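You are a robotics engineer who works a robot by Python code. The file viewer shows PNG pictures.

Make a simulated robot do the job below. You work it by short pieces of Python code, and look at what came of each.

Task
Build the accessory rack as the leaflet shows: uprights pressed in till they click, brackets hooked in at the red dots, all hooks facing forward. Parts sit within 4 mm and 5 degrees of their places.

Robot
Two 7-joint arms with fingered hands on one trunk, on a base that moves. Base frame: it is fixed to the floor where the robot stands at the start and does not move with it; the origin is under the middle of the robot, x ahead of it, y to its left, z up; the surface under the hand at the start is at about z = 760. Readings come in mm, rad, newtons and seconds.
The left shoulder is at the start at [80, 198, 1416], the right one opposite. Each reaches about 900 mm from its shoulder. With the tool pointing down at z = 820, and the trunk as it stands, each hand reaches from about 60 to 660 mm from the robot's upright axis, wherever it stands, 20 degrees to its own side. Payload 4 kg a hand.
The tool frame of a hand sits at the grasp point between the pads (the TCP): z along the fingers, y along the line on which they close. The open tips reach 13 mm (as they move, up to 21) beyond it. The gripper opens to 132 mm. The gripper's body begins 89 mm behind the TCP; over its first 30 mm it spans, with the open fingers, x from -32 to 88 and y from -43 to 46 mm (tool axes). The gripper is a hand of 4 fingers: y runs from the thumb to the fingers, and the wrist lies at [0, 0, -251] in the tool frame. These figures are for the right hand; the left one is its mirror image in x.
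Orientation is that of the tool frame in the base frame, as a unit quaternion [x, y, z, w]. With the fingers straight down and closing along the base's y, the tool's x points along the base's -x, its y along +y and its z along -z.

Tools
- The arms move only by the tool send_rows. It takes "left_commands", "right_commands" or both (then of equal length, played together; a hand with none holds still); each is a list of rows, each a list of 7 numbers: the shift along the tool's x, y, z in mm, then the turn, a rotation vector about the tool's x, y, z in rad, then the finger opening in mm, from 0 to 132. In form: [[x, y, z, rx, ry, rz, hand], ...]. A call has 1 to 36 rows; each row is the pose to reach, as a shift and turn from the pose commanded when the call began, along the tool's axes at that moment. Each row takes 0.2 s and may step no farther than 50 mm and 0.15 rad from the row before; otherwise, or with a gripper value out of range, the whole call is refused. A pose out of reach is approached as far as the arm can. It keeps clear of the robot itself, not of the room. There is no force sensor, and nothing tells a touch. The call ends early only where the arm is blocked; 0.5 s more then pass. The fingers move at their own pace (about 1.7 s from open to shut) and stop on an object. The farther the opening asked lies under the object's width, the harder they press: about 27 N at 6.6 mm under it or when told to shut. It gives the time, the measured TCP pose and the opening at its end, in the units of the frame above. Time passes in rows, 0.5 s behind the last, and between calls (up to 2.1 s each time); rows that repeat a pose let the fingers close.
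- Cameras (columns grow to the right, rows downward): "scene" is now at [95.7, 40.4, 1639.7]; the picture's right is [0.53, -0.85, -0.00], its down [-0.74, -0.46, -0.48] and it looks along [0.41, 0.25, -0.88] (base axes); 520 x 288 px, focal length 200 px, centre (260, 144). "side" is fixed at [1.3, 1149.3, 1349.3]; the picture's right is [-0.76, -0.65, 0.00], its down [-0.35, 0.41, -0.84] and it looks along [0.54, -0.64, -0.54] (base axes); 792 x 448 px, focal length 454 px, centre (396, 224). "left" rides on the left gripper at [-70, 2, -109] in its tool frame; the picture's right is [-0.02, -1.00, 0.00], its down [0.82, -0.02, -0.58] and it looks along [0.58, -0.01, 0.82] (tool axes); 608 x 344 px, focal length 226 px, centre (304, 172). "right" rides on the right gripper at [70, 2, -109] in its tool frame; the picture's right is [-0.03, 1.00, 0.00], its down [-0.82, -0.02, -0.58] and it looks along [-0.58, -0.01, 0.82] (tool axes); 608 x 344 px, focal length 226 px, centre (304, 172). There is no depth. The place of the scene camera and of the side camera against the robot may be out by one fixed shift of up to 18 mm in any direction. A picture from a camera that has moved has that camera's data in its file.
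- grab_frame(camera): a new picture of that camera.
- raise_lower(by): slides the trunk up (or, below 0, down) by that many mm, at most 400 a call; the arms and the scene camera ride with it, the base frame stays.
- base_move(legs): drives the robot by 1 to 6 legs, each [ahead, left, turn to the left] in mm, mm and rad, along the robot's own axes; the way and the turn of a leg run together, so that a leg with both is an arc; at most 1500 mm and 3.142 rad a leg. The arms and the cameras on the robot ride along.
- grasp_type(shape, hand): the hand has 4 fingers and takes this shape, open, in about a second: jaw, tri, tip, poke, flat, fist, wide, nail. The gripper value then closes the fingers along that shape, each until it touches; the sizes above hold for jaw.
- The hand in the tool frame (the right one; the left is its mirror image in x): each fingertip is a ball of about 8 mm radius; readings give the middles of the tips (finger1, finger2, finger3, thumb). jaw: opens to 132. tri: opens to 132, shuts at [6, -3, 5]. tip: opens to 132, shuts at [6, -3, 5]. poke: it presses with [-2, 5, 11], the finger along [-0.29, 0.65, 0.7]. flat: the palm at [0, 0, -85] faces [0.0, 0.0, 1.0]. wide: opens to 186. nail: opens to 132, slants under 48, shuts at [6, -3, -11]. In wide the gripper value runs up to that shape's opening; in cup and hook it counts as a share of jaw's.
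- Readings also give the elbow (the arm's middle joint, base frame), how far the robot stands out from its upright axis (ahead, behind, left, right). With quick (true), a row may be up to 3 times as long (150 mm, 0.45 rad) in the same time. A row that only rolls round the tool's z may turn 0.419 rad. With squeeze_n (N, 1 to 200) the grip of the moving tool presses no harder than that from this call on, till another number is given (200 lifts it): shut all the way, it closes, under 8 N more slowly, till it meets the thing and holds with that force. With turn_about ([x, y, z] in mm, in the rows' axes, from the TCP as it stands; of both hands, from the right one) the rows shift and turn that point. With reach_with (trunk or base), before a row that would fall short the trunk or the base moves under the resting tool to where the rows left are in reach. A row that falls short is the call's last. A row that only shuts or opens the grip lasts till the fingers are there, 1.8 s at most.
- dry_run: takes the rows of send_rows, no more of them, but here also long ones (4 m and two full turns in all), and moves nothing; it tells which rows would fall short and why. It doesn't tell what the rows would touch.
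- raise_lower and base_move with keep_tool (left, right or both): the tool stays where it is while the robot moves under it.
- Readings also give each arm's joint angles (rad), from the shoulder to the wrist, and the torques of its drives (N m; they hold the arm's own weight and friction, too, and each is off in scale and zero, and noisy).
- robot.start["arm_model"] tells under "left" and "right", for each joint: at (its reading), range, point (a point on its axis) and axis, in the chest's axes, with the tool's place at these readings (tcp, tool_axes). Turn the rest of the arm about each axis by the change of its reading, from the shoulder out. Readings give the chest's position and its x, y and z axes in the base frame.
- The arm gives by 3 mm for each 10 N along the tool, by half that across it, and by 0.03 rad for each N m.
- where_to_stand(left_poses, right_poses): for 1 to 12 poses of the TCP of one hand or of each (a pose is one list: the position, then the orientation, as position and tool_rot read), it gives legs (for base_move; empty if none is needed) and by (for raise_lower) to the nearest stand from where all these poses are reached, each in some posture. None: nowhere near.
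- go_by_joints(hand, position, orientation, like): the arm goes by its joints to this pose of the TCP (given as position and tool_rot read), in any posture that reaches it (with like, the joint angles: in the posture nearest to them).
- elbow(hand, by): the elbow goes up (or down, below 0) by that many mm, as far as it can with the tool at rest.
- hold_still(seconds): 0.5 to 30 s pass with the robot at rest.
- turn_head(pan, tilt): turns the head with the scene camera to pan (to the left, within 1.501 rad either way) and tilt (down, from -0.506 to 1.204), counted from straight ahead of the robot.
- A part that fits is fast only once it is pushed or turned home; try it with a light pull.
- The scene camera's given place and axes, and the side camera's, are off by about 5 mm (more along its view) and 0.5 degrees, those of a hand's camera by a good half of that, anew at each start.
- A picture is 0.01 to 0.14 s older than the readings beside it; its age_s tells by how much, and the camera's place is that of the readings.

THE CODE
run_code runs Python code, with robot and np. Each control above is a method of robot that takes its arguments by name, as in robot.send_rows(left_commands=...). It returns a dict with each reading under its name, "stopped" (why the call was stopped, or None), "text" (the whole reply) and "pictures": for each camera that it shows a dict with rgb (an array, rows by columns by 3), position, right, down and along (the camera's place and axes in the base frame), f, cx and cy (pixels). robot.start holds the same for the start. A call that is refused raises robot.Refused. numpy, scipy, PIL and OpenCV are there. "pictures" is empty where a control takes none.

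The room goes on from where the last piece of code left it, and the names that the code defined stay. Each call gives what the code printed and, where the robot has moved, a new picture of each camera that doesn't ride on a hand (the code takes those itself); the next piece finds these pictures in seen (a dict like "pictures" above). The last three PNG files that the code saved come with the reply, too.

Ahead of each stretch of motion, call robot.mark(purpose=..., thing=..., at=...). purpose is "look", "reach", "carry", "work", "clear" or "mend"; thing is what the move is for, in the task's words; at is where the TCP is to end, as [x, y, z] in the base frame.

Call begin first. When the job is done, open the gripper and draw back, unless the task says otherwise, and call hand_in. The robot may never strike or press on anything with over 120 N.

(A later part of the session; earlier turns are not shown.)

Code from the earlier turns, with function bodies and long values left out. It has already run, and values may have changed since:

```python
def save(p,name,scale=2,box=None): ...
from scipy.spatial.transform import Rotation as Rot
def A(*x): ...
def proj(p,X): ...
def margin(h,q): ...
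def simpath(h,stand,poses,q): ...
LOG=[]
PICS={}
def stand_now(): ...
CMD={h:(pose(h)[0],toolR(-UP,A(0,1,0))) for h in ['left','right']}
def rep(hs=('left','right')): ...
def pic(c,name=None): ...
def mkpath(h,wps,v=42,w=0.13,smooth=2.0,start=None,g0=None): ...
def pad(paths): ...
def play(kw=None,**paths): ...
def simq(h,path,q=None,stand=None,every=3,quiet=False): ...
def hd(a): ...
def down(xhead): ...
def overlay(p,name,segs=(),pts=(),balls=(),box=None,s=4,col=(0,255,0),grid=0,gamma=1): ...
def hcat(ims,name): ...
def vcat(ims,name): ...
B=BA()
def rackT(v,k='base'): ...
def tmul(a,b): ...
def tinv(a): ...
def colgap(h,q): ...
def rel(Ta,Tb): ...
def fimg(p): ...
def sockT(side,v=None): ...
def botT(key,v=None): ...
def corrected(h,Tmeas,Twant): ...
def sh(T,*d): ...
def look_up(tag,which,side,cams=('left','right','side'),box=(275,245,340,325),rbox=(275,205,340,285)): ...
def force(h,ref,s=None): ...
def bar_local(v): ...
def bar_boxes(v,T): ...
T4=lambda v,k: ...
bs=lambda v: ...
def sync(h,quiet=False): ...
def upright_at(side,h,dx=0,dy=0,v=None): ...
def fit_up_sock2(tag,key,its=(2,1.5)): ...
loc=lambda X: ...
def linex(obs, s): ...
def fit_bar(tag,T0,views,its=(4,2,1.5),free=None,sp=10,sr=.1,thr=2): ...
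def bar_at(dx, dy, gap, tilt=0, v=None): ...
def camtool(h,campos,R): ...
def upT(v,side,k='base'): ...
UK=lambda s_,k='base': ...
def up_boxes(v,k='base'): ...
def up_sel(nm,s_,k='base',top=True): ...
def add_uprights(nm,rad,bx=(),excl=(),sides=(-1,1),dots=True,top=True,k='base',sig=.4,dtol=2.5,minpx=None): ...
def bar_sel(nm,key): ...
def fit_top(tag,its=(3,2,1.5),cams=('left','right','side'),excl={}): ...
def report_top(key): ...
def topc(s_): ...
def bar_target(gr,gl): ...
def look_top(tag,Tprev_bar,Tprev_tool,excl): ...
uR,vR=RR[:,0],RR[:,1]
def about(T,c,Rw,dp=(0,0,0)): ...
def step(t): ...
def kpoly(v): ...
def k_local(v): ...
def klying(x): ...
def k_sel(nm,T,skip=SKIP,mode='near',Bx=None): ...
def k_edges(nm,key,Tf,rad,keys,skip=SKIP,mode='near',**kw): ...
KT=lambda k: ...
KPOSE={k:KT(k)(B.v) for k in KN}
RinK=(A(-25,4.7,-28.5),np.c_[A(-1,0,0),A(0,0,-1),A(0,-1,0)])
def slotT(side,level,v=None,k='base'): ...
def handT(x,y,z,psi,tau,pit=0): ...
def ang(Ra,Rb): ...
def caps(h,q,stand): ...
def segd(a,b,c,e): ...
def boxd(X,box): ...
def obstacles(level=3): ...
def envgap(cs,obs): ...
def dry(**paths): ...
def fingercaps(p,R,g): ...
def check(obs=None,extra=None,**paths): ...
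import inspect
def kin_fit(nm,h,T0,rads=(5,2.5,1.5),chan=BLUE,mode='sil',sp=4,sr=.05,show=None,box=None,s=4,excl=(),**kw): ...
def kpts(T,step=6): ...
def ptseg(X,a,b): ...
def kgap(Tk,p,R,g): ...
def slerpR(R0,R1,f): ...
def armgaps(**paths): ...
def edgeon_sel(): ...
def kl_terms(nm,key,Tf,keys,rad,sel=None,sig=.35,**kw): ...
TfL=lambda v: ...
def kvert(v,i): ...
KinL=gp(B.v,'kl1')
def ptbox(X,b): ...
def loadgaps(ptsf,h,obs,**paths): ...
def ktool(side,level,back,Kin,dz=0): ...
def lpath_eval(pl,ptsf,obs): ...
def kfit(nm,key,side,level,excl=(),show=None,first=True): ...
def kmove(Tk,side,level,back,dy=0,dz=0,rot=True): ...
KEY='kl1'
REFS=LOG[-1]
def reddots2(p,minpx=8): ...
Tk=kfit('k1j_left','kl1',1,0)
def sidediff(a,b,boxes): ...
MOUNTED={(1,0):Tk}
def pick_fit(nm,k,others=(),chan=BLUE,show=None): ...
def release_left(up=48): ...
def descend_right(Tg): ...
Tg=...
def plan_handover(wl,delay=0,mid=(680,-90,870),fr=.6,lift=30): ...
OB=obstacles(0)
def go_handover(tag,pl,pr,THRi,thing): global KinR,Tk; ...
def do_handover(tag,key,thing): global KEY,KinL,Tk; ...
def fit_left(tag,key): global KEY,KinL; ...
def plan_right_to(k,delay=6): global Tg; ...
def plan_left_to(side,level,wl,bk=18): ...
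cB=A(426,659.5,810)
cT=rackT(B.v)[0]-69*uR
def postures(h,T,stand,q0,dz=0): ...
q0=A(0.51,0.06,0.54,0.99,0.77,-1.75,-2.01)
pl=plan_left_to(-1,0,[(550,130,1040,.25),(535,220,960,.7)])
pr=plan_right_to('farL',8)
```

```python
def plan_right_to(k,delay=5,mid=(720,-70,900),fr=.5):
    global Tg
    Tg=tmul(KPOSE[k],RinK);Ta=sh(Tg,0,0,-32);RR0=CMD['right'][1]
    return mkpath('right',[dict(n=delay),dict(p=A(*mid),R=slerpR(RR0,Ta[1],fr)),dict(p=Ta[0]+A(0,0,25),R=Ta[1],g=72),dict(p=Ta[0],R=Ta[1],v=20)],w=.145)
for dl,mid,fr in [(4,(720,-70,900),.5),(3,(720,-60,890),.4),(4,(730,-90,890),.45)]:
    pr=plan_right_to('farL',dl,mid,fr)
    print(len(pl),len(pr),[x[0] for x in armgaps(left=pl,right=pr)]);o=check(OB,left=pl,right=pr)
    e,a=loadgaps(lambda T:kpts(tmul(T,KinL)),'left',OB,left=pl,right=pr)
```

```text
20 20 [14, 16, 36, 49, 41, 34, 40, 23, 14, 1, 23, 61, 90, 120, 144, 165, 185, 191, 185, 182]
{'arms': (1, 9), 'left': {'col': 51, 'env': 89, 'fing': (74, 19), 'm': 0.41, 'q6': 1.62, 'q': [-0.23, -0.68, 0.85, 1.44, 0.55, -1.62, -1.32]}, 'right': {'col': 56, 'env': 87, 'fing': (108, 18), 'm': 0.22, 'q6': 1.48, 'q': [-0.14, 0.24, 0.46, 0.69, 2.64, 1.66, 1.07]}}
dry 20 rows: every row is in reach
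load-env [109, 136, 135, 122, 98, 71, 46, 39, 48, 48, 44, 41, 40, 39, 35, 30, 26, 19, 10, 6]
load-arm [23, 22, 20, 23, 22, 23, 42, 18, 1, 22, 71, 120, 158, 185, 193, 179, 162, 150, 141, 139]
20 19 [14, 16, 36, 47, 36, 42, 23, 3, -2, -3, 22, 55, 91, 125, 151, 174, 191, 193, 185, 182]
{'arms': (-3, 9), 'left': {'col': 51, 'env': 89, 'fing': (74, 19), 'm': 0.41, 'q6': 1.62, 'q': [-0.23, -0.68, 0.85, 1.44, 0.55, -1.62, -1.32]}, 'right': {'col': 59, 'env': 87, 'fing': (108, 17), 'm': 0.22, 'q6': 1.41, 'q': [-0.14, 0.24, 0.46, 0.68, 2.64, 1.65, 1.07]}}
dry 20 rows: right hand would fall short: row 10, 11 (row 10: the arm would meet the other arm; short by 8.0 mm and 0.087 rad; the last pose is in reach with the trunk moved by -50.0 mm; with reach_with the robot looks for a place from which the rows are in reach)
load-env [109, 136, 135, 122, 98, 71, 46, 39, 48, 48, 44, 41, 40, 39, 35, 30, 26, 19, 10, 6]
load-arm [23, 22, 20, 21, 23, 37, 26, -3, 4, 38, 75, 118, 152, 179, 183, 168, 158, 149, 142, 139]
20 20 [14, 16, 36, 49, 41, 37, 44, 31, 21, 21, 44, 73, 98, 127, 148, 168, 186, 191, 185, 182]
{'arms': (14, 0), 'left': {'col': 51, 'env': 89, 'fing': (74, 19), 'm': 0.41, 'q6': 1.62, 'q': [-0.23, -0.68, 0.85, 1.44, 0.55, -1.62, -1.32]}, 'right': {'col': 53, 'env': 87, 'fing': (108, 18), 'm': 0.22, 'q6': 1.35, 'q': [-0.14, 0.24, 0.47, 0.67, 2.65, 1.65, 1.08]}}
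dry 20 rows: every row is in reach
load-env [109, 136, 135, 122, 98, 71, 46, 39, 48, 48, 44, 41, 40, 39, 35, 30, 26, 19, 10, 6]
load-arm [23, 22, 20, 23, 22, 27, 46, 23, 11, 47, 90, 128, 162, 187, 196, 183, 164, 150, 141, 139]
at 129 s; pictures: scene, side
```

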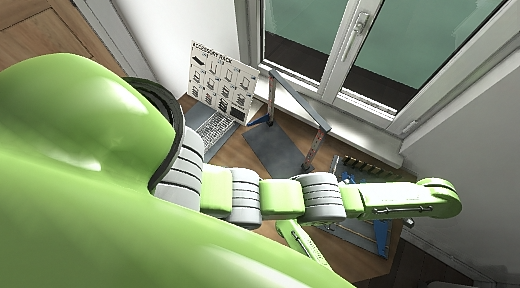

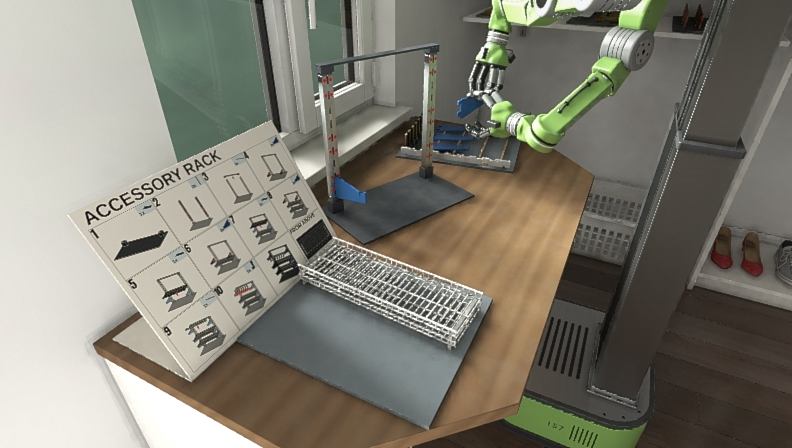

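```python
def quiet(f,*a,**k):
    import io,contextlib
    with contextlib.redirect_stdout(io.StringIO()): return f(*a,**k)
res=[]
for dl in (4,6,7):
  for mid,fr in [((700,-90,890),.2),((720,-90,890),.35),((700,-60,895),.15),((730,-90,890),.45)]:
    pr=plan_right_to('farL',dl,mid,fr);ag=[x[0] for x in armgaps(left=pl,right=pr)]
    pp,n=pad(dict(left=pl,right=pr));st=stand_now();Q=[x[0] for x in simq('right',pp['right'],quiet=True)]
    la=[min(ptseg(kpts(tmul(pp['left'][i][:2],KinL)),p,q).min()-r for p,q,r in caps('right',Q[i],st)[0]+fingercaps(*pp['right'][i])) for i in range(5,n)]
    print(dl,mid,fr,len(pr),min(ag[5:]),round(min(la)),round(min(margin('right',q)[4:].min() for q in Q),2))
```

```text
4 (700, -90, 890) 0.2 21 23 34 0.21
4 (720, -90, 890) 0.35 20 29 29 0.22
4 (700, -60, 895) 0.15 20 -10 11 0.22
4 (730, -90, 890) 0.45 20 21 11 0.22
6 (700, -90, 890) 0.2 23 33 24 0.21
6 (720, -90, 890) 0.35 22 33 24 0.22
6 (700, -60, 895) 0.15 22 15 24 0.22
6 (730, -90, 890) 0.45 22 28 24 0.22
7 (700, -90, 890) 0.2 24 33 24 0.21
7 (720, -90, 890) 0.35 23 33 24 0.22
7 (700, -60, 895) 0.15 23 31 24 0.22
7 (730, -90, 890) 0.45 23 33 24 0.22
at 129 s; pictures: none, as the robot has not moved
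```

```python
def go_carry(tag,side,level,pl,pr,thing):
    global Tk,REFS
    ps=dict(left=pl,right=pr) if pr else dict(left=pl)
    o=check(OB,**ps);e,a=loadgaps(lambda T:kpts(tmul(T,KinL)),'left',OB,**ps)
    if not(o['ok'] and o['left']['col']>5 and o.get('right',{'col':99})['col']>5 and e>=5 and a>12 and o['arms'][0]>9): print('guard');return
    robot.mark(purpose='carry',thing=thing,at=ktool(side,level,0,KinL,-7.7)[0].tolist())
    r=play(**ps);rep();REFS=LOG[-1]
    for c in('right','left','side'): pic(c,tag+'f_'+c)
    Tk=kfit(tag+'f_left',KEY,side,level,show='a.png')
    overlay(B.cam(tag+'f_left'),'b.png',s=2.2,gamma=.8)
pr=plan_right_to('farL',6,(720,-90,890),.35)
go_carry('k2',-1,0,pl,pr,'second bracket to the lowest dots of the right upright')
```

```text
{'arms': (14, 0), 'left': {'col': 51, 'env': 89, 'fing': (74, 19), 'm': 0.41, 'q6': 1.62, 'q': [-0.23, -0.68, 0.85, 1.44, 0.55, -1.62, -1.32]}, 'right': {'col': 56, 'env': 87, 'fing': (108, 20), 'm': 0.22, 'q6': 1.3, 'q': [-0.14, 0.23, 0.48, 0.66, 2.65, 1.65, 1.08]}}
dry 22 rows: every row is in reach
load-env [109, 136, 135, 122, 98, 71, 46, 39, 48, 48, 44, 41, 40, 39, 35, 30, 26, 19, 10, 6, 6, 6]
load-arm [23, 22, 20, 23, 23, 24, 38, 61, 49, 39, 66, 98, 126, 158, 179, 187, 176, 162, 147, 140, 139, 139]
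left at [562.9 232.6 870.4] off [0.3 0.6 1.3] rot off [0.004 0.    0.003] w 0.0 q [-0.24 -0.66  0.81  1.47  0.55 -1.65 -1.3 ]
right at [764.1  36.5 812.3] off [ 0.   1.7 -0.6] rot off [-0.005  0.003  0.005] w 71.6 q [-0.14  0.24  0.47  0.67  2.64  1.66  1.07]
t 134.8 stand [ 204.      33.6      0.245 1426.1  ]
{'UP-1@k2f_left': (62, 0.43), 'UP+1@k2f_left': (27, 0.44), 'dots-1@k2f_left': (8, 2.26), 'dots1@k2f_left': (2, 0.61), 'kl2@k2f_left': (135, 0.57)}
d_k2f_left [-0.4132  0.1768  0.4211  0.001  -0.0003  0.0005] +- [0.4661 0.269  0.3771 0.0014 0.0025 0.0017]
kl2 [-0.4297 -0.4389 -0.0943  0.0086 -0.0019 -0.0115] +- [0.062  0.0672 0.0626 0.0028 0.0009 0.001 ]
bracket in slot frame [-19.87   0.81   1.63] [0.003 0.003 0.004] upper tab end [-8.9   0.88  1.6 ] lower [-8.98  0.96  1.6 ]
at 135 s; pictures: scene, side, a.png, b.png
```

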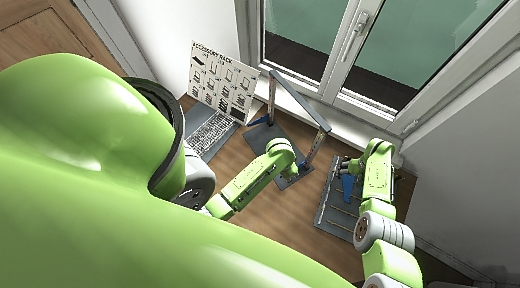

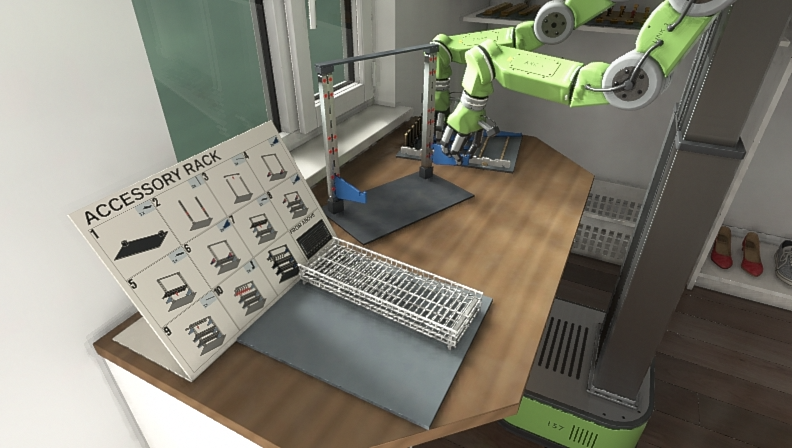

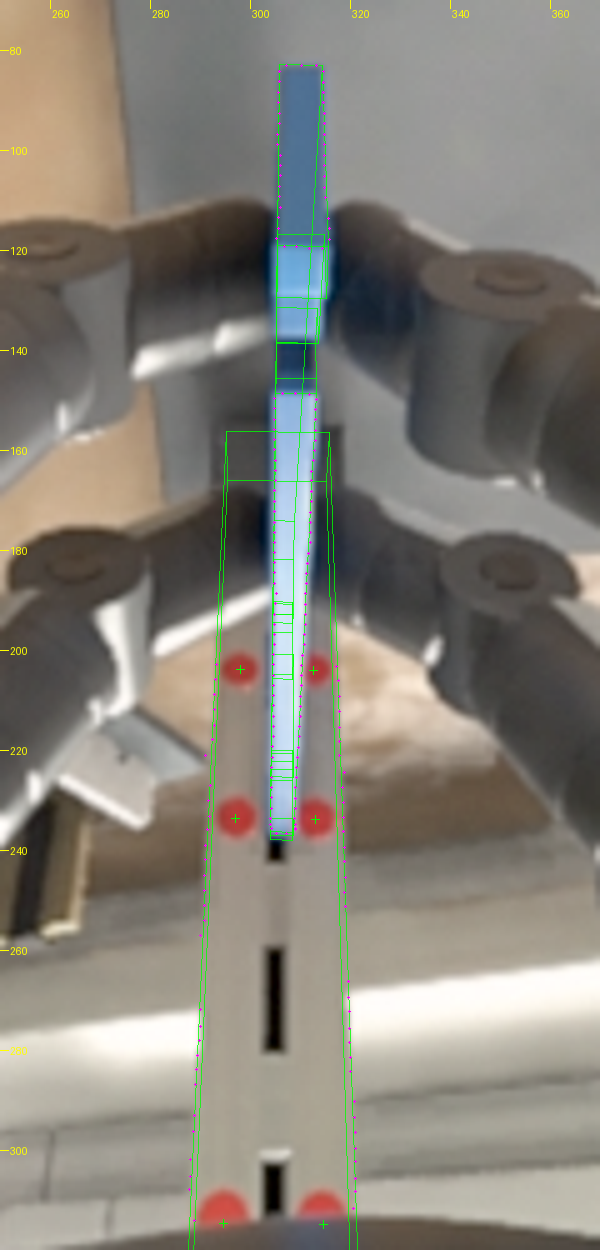

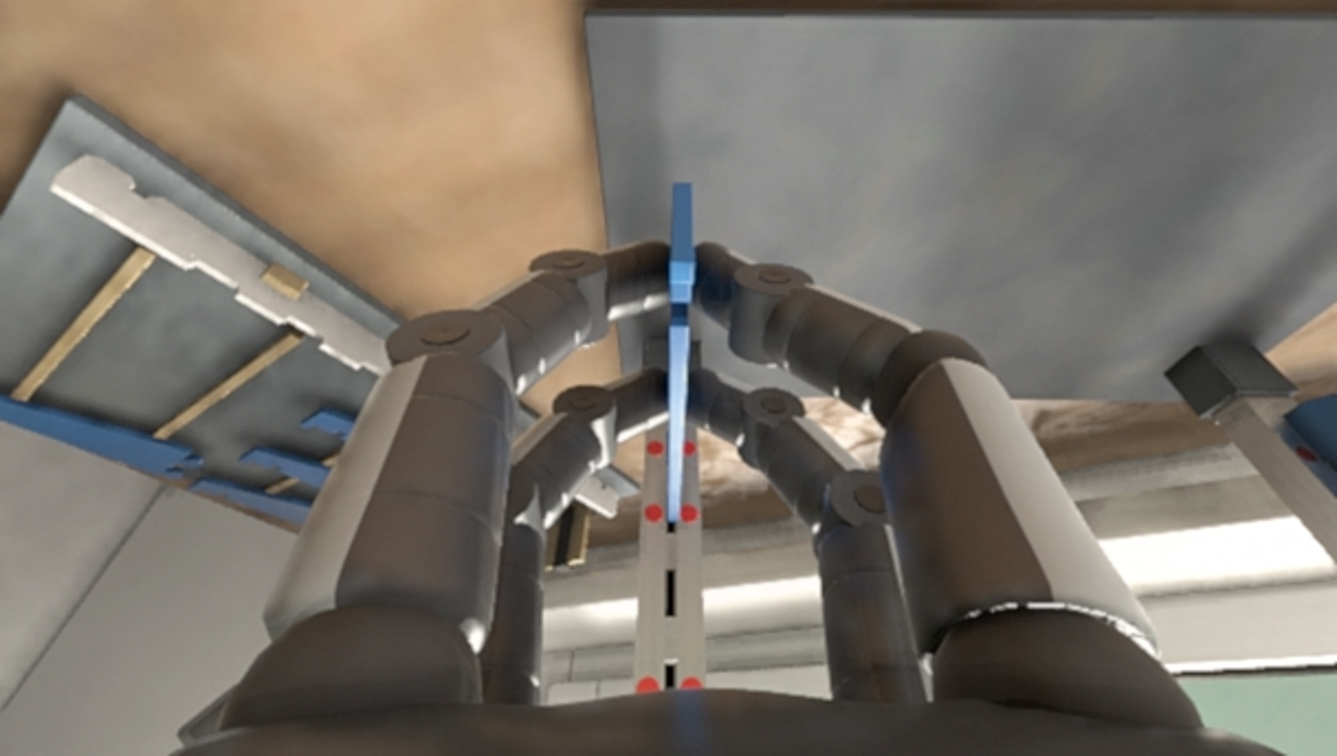

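```python
def k_enter(tag,side,level,thing,dy=0,dz=0):
    global Tk
    T1=kmove(Tk,side,level,13.5,dy,dz,rot=False);T2=kmove(Tk,side,level,8.5,dy,dz,rot=False)
    pl=[(*T1,0),((T1[0]+T2[0])/2,T2[1],0),(*T2,0)]
    robot.mark(purpose='work',thing=thing,at=kmove(Tk,side,level,0,0,-7.7,rot=False)[0].tolist())
    r=play(left=pl);rep(('left',));F=force('left',REFS);print('F',F)
    pic('left',tag+'g_left');Tk=kfit(tag+'g_left',KEY,side,level)
    overlay(B.cam(tag+'g_left'),'a.png',s=8,gamma=.8,box=(270,180,340,280));return F
F=k_enter('k2',-1,0,'hook the second bracket into the right upright',dy=-0.1)
```

```text
left at [573.3 229.3 868.4] off [-0.3  0.5  0.9] rot off [0.005 0.002 0.003] w 0.0 q [-0.25 -0.62  0.81  1.44  0.55 -1.64 -1.28]
t 135.6 stand [ 203.9     33.7      0.245 1426.1  ]
F [ 0.1  0.5 -0.6]
{'UP-1@k2g_left': (57, 0.43), 'UP+1@k2g_left': (20, 0.56), 'dots-1@k2g_left': (8, 1.69), 'kl2@k2g_left': (136, 0.57)}
d_k2g_left [-0.3061 -0.7544  0.756   0.0002 -0.0008 -0.0003] +- [0.4823 0.2594 0.3719 0.0019 0.0026 0.0017]
kl2 [-0.4582 -0.5101 -0.0665  0.0093 -0.0028 -0.012 ] +- [0.0562 0.0553 0.0623 0.0025 0.0008 0.0008]
bracket in slot frame [-8.83 -0.61 -1.06] [0.003 0.004 0.005] upper tab end [ 2.13 -0.53 -1.11] lower [ 2.   -0.44 -1.11]
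at 136 s; pictures: scene, side, a.png
```

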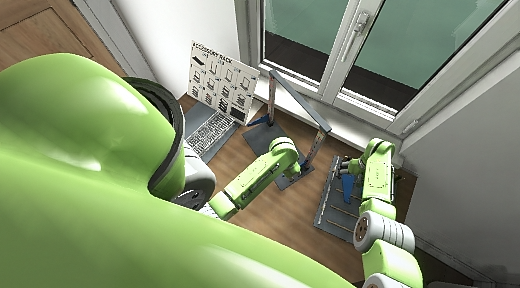

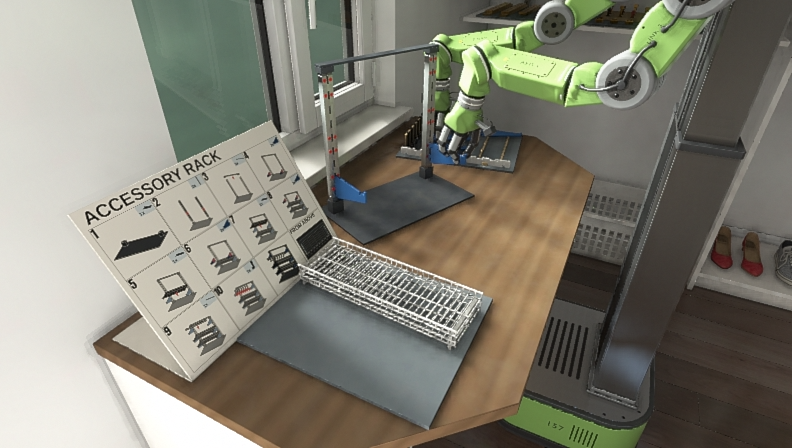

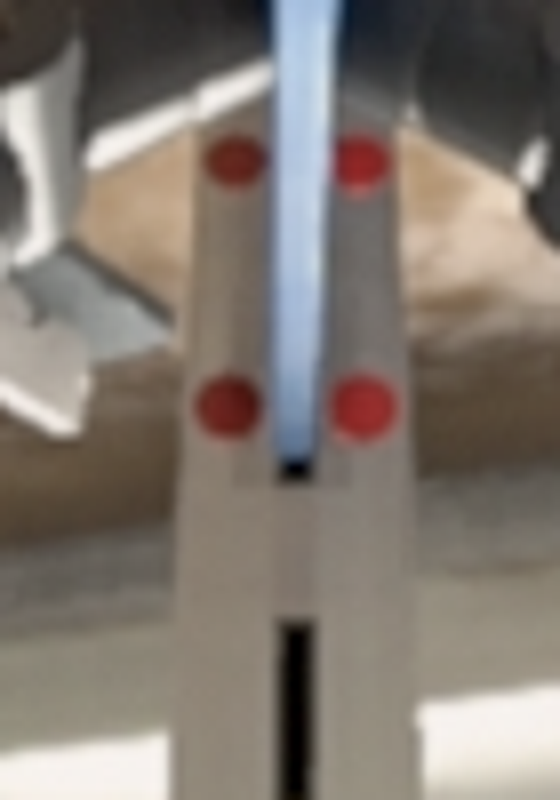

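```python
def k_home(tag,side,level,dy=0,dz=0,back=-0.2):
    global Tk
    T2=kmove(Tk,side,level,back,dy,dz,rot=False)
    r=play(left=[((CMD['left'][0]+T2[0])/2,T2[1],0),(*T2,0)]);F=force('left',REFS);print('F in',F)
    pic('left',tag+'h_left');Tk=quiet(kfit,tag+'h_left',KEY,side,level,excl=[(280,180,330,203)]);E=tmul(tinv(slotT(side,level)),Tk);print('in:',E[0].round(2))
    ims=[overlay(B.cam(tag+'h_left'),None,s=7,gamma=.8,box=(270,180,340,280))]
    if E[0][0]<-1.8 or np.linalg.norm(F)>7: hcat(ims,'a.png');print('not home');return False
    pC,RC=CMD['left'];dz_=8.9+E[0][2]
    r=play(left=[(pC-0.3*uR+A(0,0,-dz_*f),RC,0) for f in (.35,.7,1)]);F=force('left',REFS);print('F down',F)
    pic('left',tag+'i_left');Tk=quiet(kfit,tag+'i_left',KEY,side,level);E=tmul(tinv(slotT(side,level)),Tk);print('down:',E[0].round(2),Rot.from_matrix(E[1]).as_rotvec().round(4))
    ims.append(overlay(B.cam(tag+'i_left'),None,s=7,gamma=.8,box=(270,180,340,280)));hcat(ims,'a.png')
    if E[0][2]>-6.6: print('not down');return False
    pC,RC=CMD['left']
    r=play(left=[(pC-1.0*uR+A(0,0,-2.2),RC,0),(pC-4.0*uR+A(0,0,-1.2),RC,0)]);F=force('left',REFS);print('F pull',F)
    pic('left',tag+'j_left');pic('side',tag+'j_side');Tk=quiet(kfit,tag+'j_left',KEY,side,level);E=tmul(tinv(slotT(side,level)),Tk);print('pull:',E[0].round(2),Rot.from_matrix(E[1]).as_rotvec().round(4))
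    ims.append(overlay(B.cam(tag+'j_left'),None,s=7,gamma=.8,box=(270,180,340,280)));hcat(ims,'a.png');MOUNTED[(side,level)]=Tk;rep(('left',))
    return True
print(k_home('k2',-1,0,dy=-.35,dz=-.3))
print(sidediff('k1e_side','k2j_side',[(310,55,345,100),(350,222,400,248),(440,180,480,210)]) if 'k2j_side' in PICS else '')
```

```text
F in [-1.9 -0.5 -0.4]
in: [-0.06 -0.12 -0.45]
F down [-1.6 -0.1  0.9]
down: [ 0.16 -0.33 -6.95] [ 0.002 -0.     0.004]
F pull [ 3.4 -1.3  0.8]
pull: [-0.5   0.1  -7.55] [ 0.002 -0.004  0.004]
left at [581.9 230.1 861.4] off [3.5 2.2 2.7] rot off [ 0.004 -0.006  0.001] w 0.1 q [-0.25 -0.58  0.79  1.41  0.54 -1.61 -1.3 ]
t 138.0 stand [ 204.9     33.6      0.245 1425.8  ]
True
[(0.996, [0.029999999329447746, -0.029999999329447746]), (0.993, [0.10000000149011612, -0.009999999776482582]), (0.915, [0.07999999821186066, 0.20000000298023224])]
at 138 s; pictures: scene, side, a.png
```

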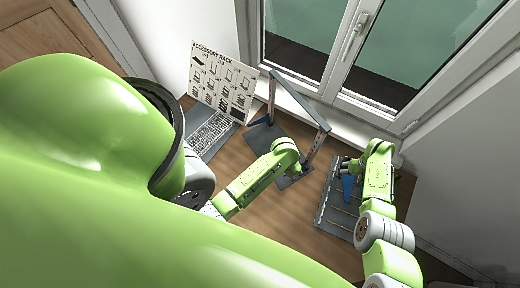

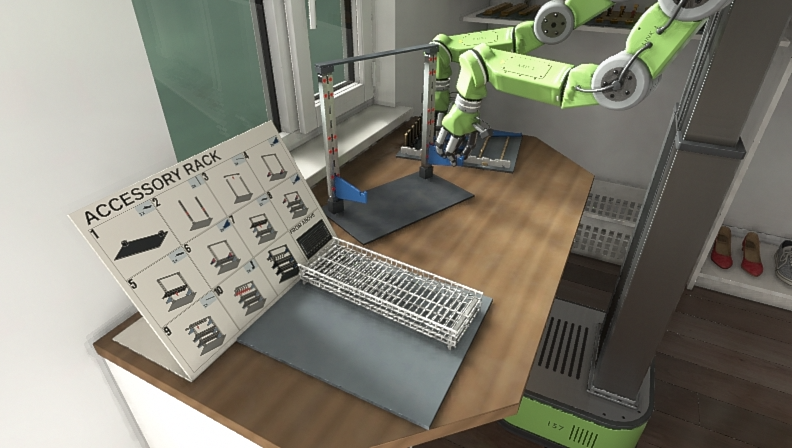

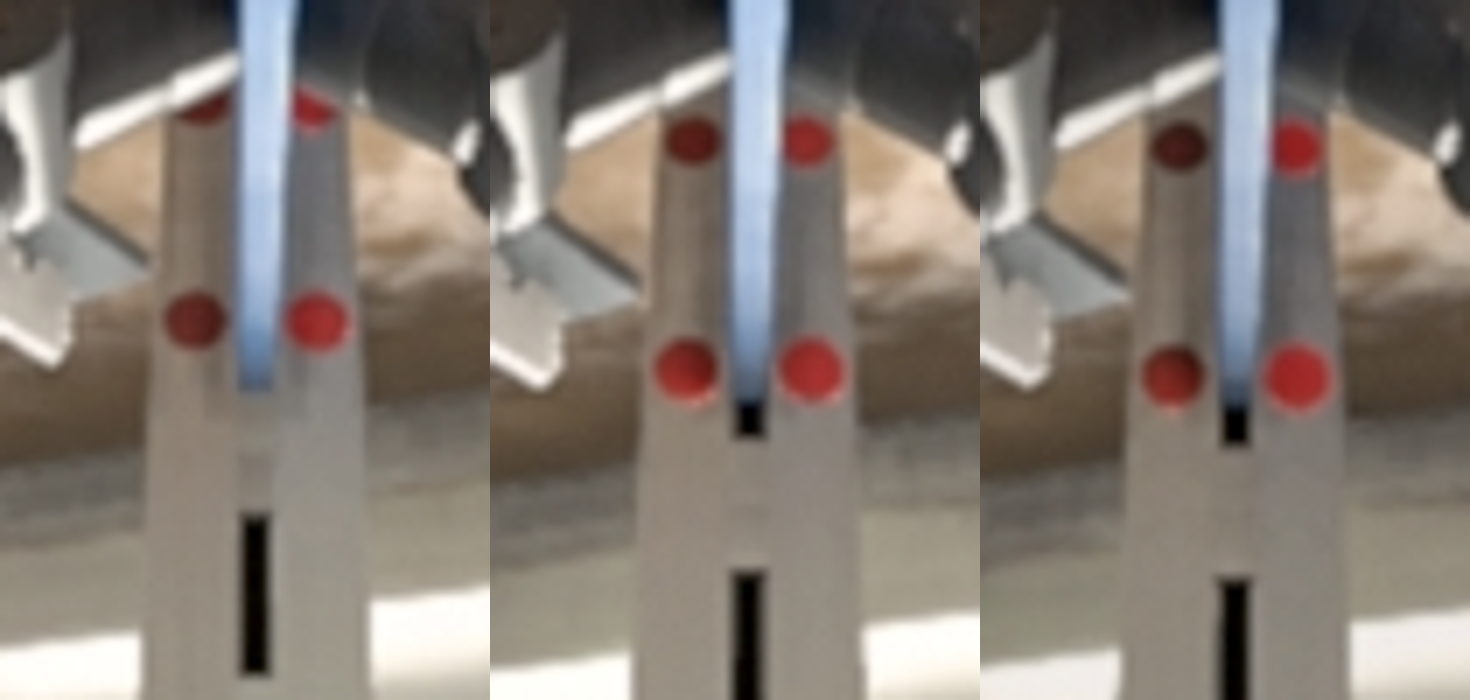

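```python
print(list(PICS.keys()))
ims=[PICS[k]['rgb'].astype(float) for k in ['k1c_side','k1e_side','k2f_side','k2j_side','k1j_side','k1i_side']]
avg=np.mean(ims,0)
save(avg.astype(np.uint8),'a.png',6,box=(285,225,505,360))
save(avg.astype(np.uint8),'b.png',5,box=(60,110,350,390))
```

```text
['start_left', 'start_right', 'start_side', 'start_scene', 'a_left', 'a_right', 'a_scene', 'a_side', 'b_left', 'b_right', 'b_side', 'b_scene', 'c_left', 'c_right', 'c_side', 'c_scene', 'd_left', 'd_side', 'e_left', 'f_left', 'g_left', 'g_side', 'g_right', 'g_scene', 'h_left', 'h_right', 'h_side', 'i_left', 'i_right', 'i_side', 'j_left', 'j_right', 'j_side', 'k_left', 'k_right', 'k_side', 'l_left', 'l_right', 'l_side', 'm_left', 'm_right', 'm_side', 'n_left', 'n_right', 'n_side', 'o_left', 'p_left', 'q_left', 'q_right', 'q_side', 'r_left', 'r_side', 's_left', 's_side', 't_left', 't_side', 't_scene', 'u_left', 'v_left', 'v_side', 'w_left', 'w_side', 'x_left', 'x_right', 'x_side', 'x_scene', 'y_left', 'y_right', 'y_side', 'z_left', 'z_right', 'z_side', 'aa_left', 'aa_right', 'aa_side', 'ab_left', 'ab_right', 'ab_side', 'ac_left', 'ac_right', 'ac_side', 'ad_left', 'ad_right', 'ad_side', 'ae_left', 'af_left', 'af_right', 'af_side', 'ag_left', 'ag_right', 'ag_side', 'ah_left', 'ah_right', 'ah_side', 'ai_left', 'ai_right', 'ai_side', 'c2_scene', 'c2_side', 'c2_left', 'c2_right', 'k1a_right', 'k1a_side', 'k1a_left', 'k1b_right', 'k1c_right', 'k1c_left', 'k1c_side', 'k1c_scene', 'k1d_right', 'k1d_left', 'k1e_right', 'k1e_left', 'k1e_side', 'k1f_right', 'k1f_left', 'k1f_side', 'k1g_left', 'k1h_left', 'k1i_left', 'k1i_side', 'k1j_left', 'k1j_side', 'k2a_right', 'k2b_right', 'k2b_left', 'k2c_right', 'k2c_left', 'k2e_right', 'k2e_left', 'k2f_right', 'k2f_left', 'k2f_side', 'k2g_left', 'k2h_left',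 'k2i_left', 'k2j_left', 'k2j_side']
at 138 s; pictures: a.png, b.png
```

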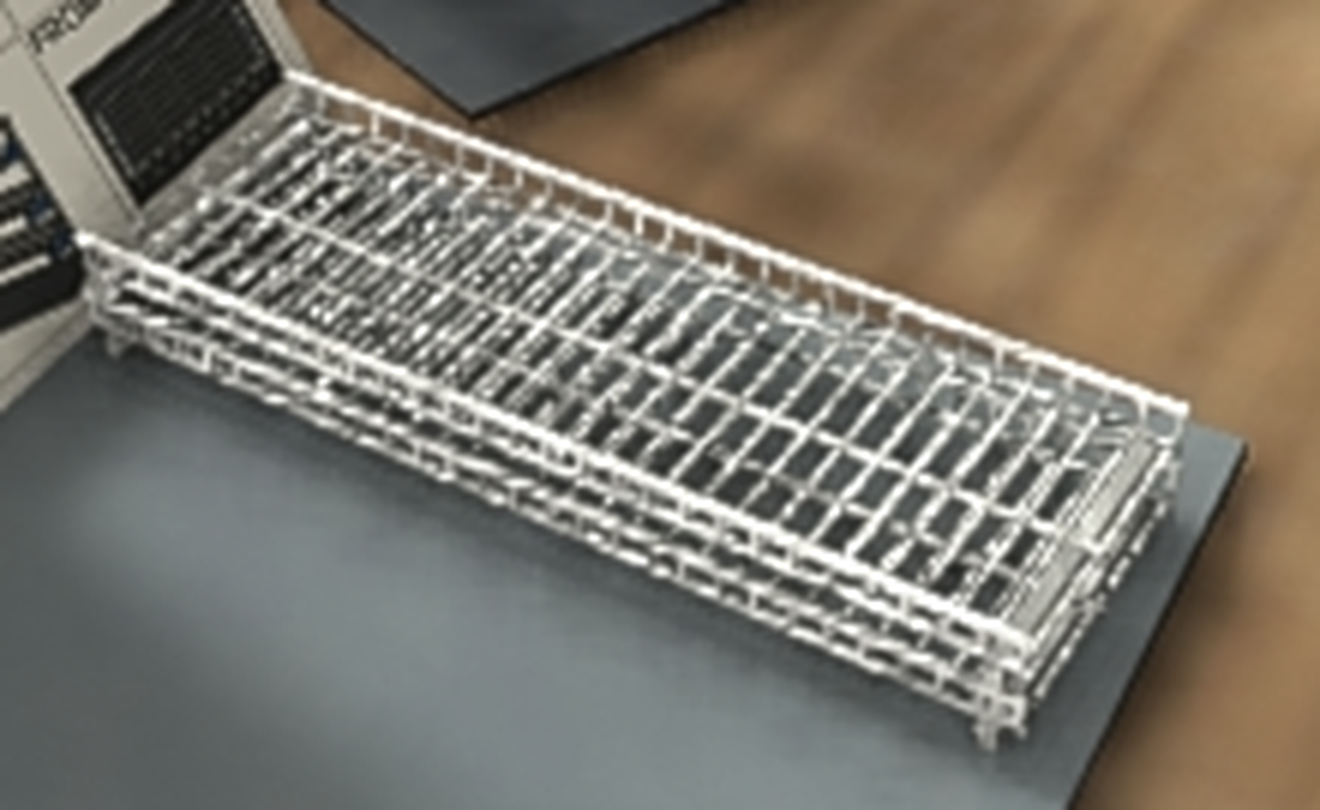

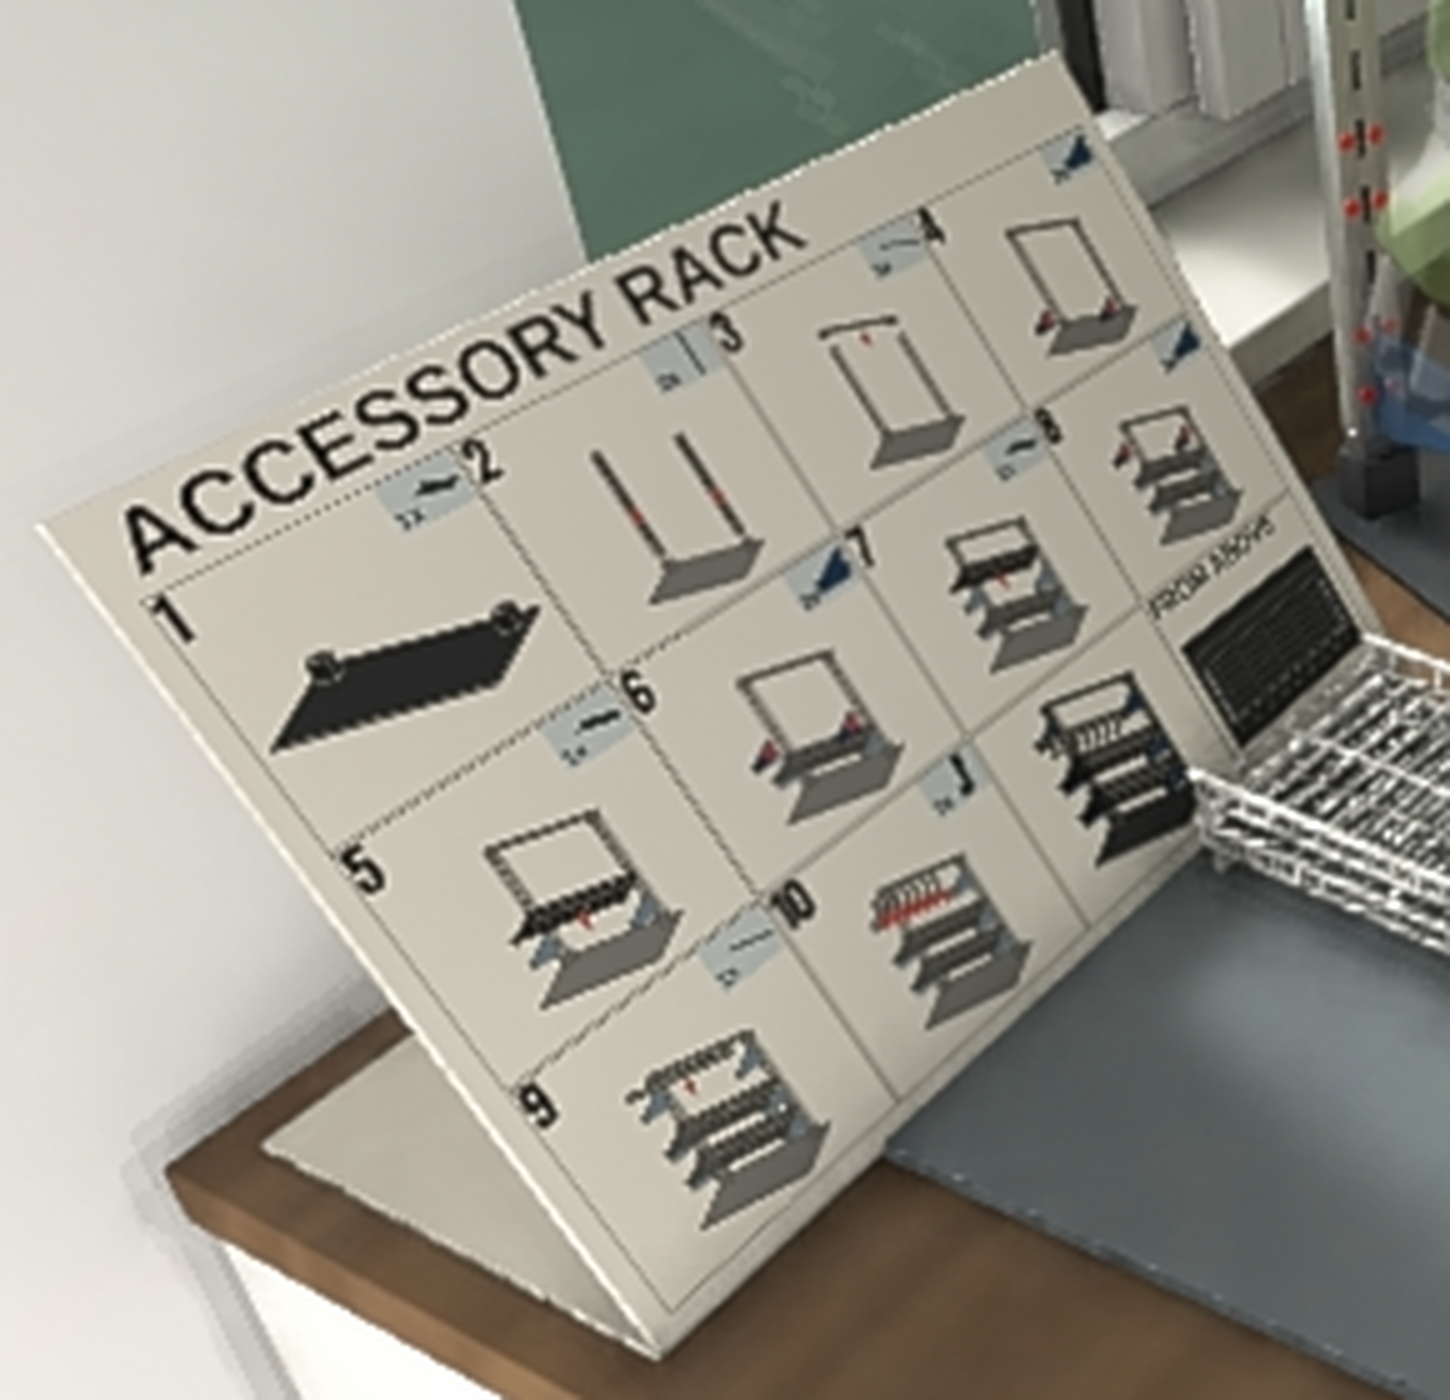

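```python
OB.insert(3,(*rackT(B.v),(-136,-154,45),(0,-146,112)))
T0=CMD['left'];T1=sh(T0,0,0,-50);TBh=(A(426,659.5,880),down(.142))
best=None
for mid in [(570,470,950),(585,480,950),(560,500,950)]:
    pl=[(*T0,24)]+mkpath('left',[dict(p=T1[0],R=T1[1],g=26,v=25),dict(p=A(*mid),R=slerpR(T0[1],TBh[1],.7),g=70),dict(p=TBh[0]+A(15,-20,25),R=TBh[1],g=132),dict(p=TBh[0],v=25)],g0=24)
    o=check(OB,left=pl)
```

```text
{'arms': (160, 0), 'left': {'col': 4, 'env': 47, 'fing': (6, 3), 'm': 0.67, 'q6': 1.61, 'q': [0.89, 0.08, 0.63, 0.89, 0.64, -1.97, -1.92]}}
dry 18 rows: every row is in reach
{'arms': (160, 0), 'left': {'col': 4, 'env': 47, 'fing': (6, 3), 'm': 0.68, 'q6': 1.61, 'q': [0.89, 0.08, 0.63, 0.89, 0.64, -1.97, -1.92]}}
dry 18 rows: every row is in reach
{'arms': (160, 0), 'left': {'col': 1, 'env': 47, 'fing': (6, 3), 'm': 0.67, 'q6': 1.61, 'q': [0.89, 0.08, 0.63, 0.89, 0.64, -1.97, -1.92]}}
dry 18 rows: every row is in reach
at 138 s; pictures: scene, side
```

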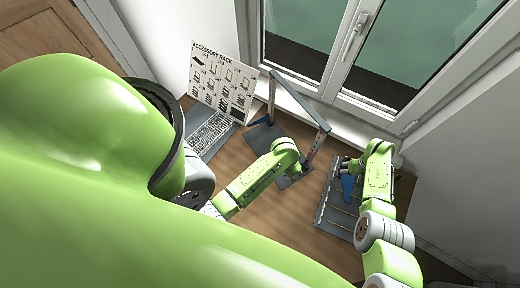

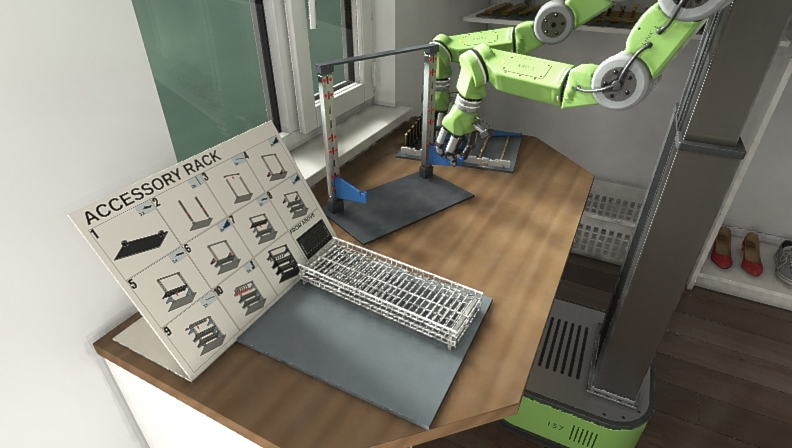

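```python
T1=sh(T0,0,0,-60)
pl=[(*T0,24)]+mkpath('left',[dict(p=T1[0],R=T1[1],g=26,v=26),dict(p=A(600,335,945),R=slerpR(T0[1],TBh[1],.5),g=40),dict(p=A(555,520,950),R=slerpR(T0[1],TBh[1],.85),g=90),dict(p=TBh[0]+A(15,-20,25),R=TBh[1],g=132),dict(p=TBh[0],v=25)],g0=24)
o=check(OB,left=pl)
if o['ok'] and o['left']['col']>8 and o['left']['fing'][0]>5:
    robot.mark(purpose='reach',thing='upper wire shelf',at=[426,659.5,810])
    r=play(left=pl);rep()
    for c in('left','side','scene'): pic(c,'s1a_'+c)
    save(PICS['s1a_left'],'a.png',2.5)
```

```text
{'arms': (160, 0), 'left': {'col': 9, 'env': 47, 'fing': (7, 0), 'm': 0.64, 'q6': 1.61, 'q': [0.89, 0.09, 0.62, 0.9, 0.64, -1.97, -1.92]}}
dry 19 rows: every row is in reach
left at [426.6 661.9 879.3] off [ 0.6  2.4 -0.7] rot off [ 0.002 -0.002  0.   ] w 131.8 q [ 0.89  0.08  0.64  0.9   0.65 -1.97 -1.92]
right at [766.   36.  813.8] off [1.9 1.2 0.9] rot off [-0.005  0.003  0.005] w 71.6 q [-0.13  0.23  0.49  0.66  2.64  1.65  1.07]
t 144.1 stand [ 205.4     34.7      0.245 1424.1  ]
at 144 s; pictures: scene, side, a.png
```

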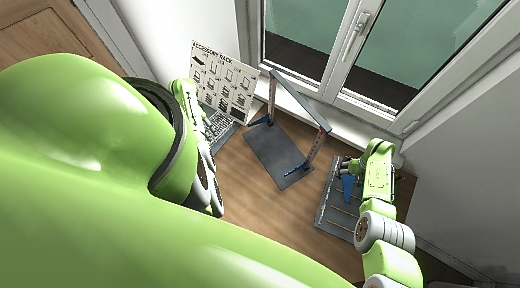

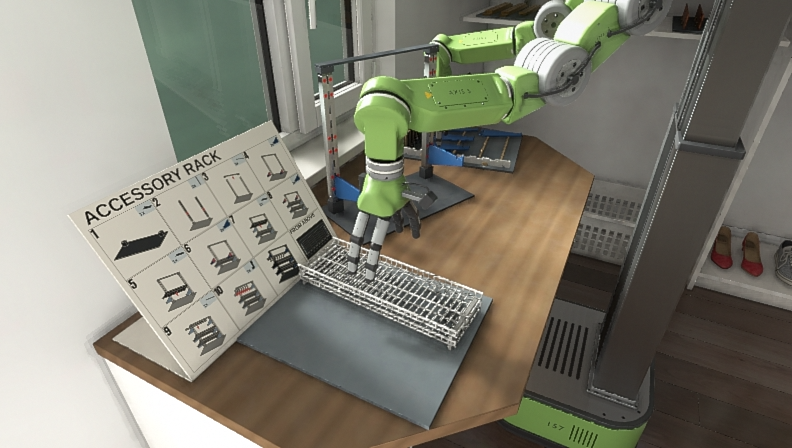

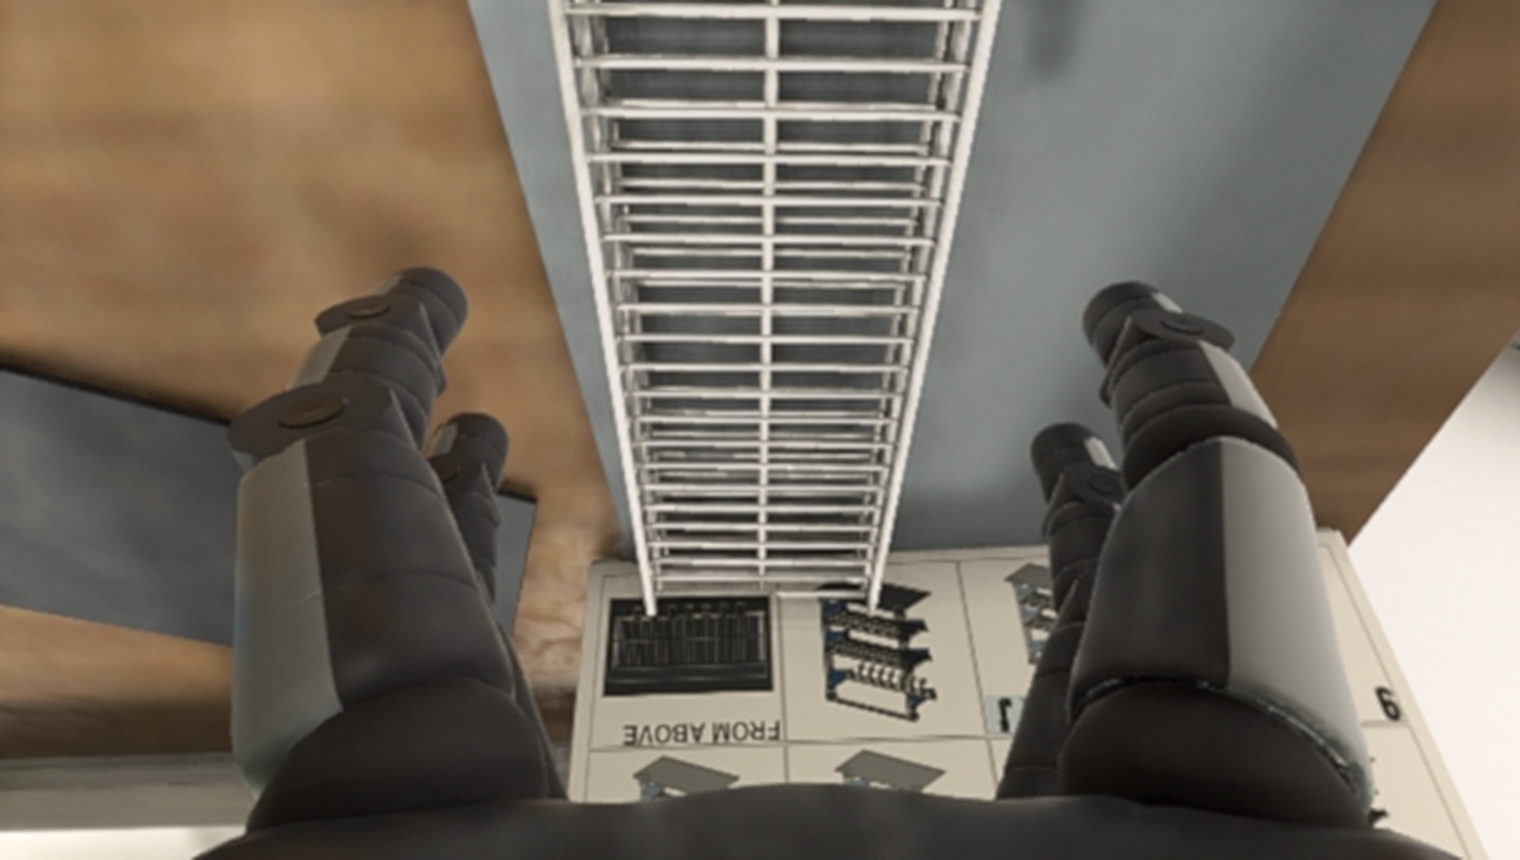

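```python
B.usepic('s1a_left')
a1=overlay(B.cam('s1a_left'),None,s=9,box=(235,180,375,260),grid=10)
a2=overlay(B.cam('s1a_left'),None,s=6.5,box=(210,0,404,70),grid=10)
vcat([a1,a2],'a.png')
# which earlier hand pictures see the basket's ends close up?
ends=[A(426,659.5,800)+s_*160*hd(.142) for s_ in(-1,1)]
for nm,p in PICS.items():
    if p['cam'] in('left','right'):
        for i,X in enumerate(ends):
            zz=(X-p['position'])@A(p['along']);uv=proj(p,X)[0]
            if zz>20 and np.linalg.norm(X-p['position'])<330 and 0<uv[0]<608 and 0<uv[1]<320: print(nm,i,round(np.linalg.norm(X-p['position'])),uv.round(0))
```

```text
b_left 0 310 [287. 220.]
d_left 0 279 [493. 260.]
e_left 0 278 [531. 290.]
f_left 0 276 [534. 294.]
g_left 0 322 [231. 254.]
o_left 0 255 [449. 262.]
p_left 0 242 [473. 293.]
t_left 0 294 [405. 270.]
u_left 0 279 [434. 314.]
v_left 0 273 [421. 317.]
s1a_left 1 297 [299. 232.]
at 144 s; pictures: a.png
```

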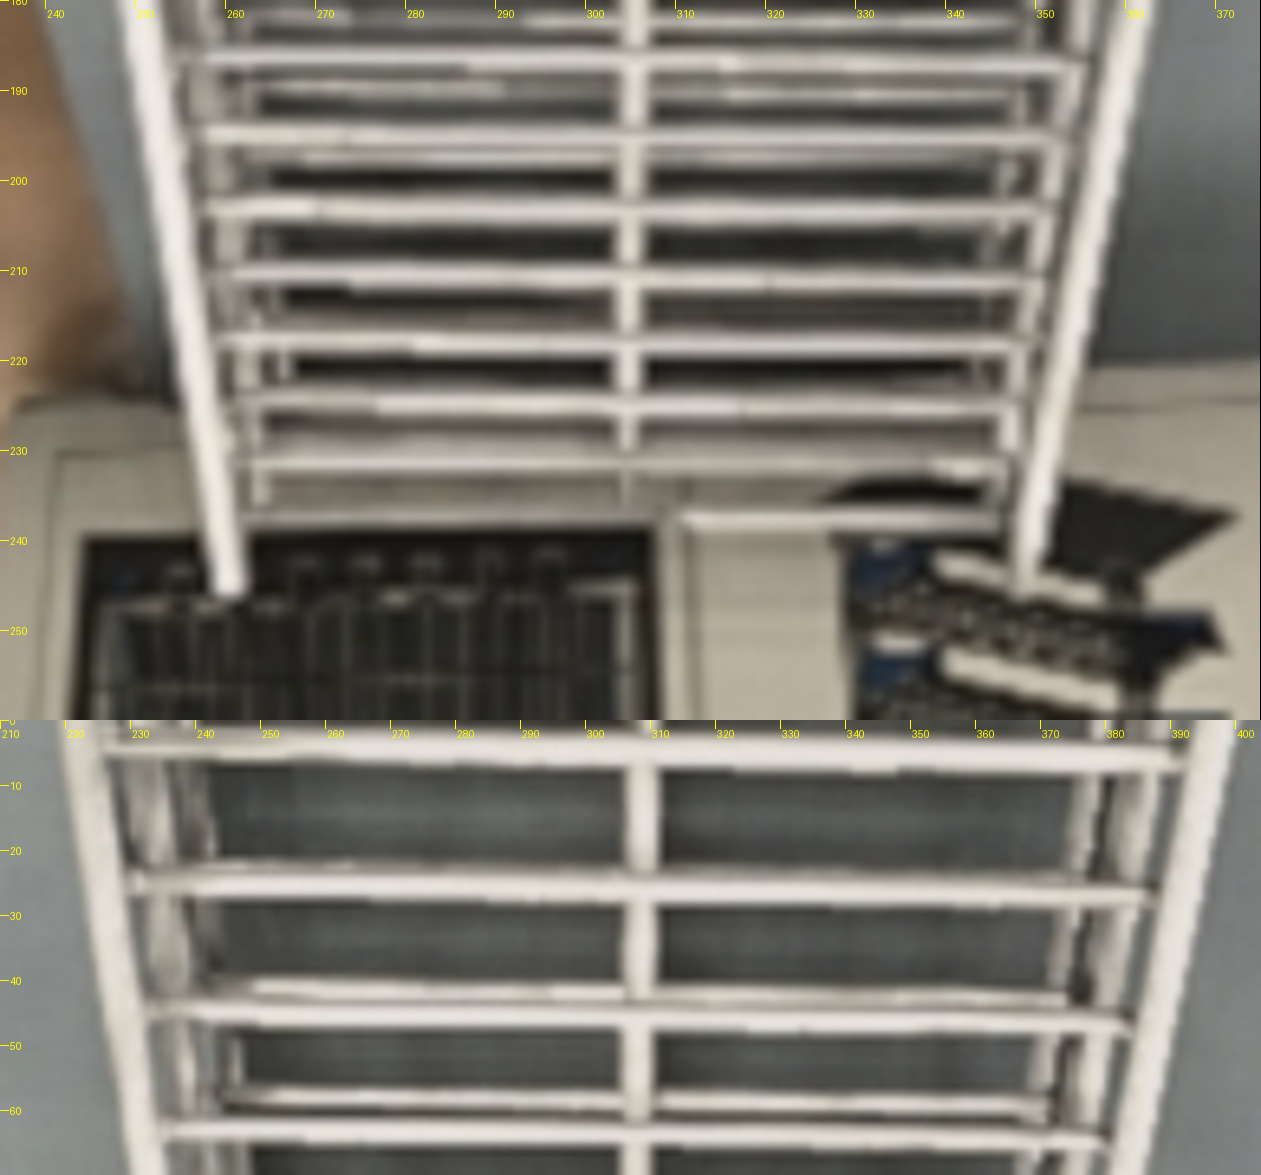

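```python
ims=[]
for nm in ['b_left','g_left','o_left','p_left']:
    p=PICS[nm];uv=proj(p,ends[0])[0];u,v_=int(uv[0]),int(uv[1])
    ims.append(overlay(p,None,s=4,box=(max(0,u-95),max(0,v_-70),min(608,u+95),min(344,v_+70)),grid=20))
vcat([hcat(ims[:2],None),hcat(ims[2:],None)],'a.png')
overlay(PICS['k1f_left'],'b.png',s=9,box=(430,0,590,70),grid=10)
```

```text
at 144 s; pictures: a.png, b.png
```

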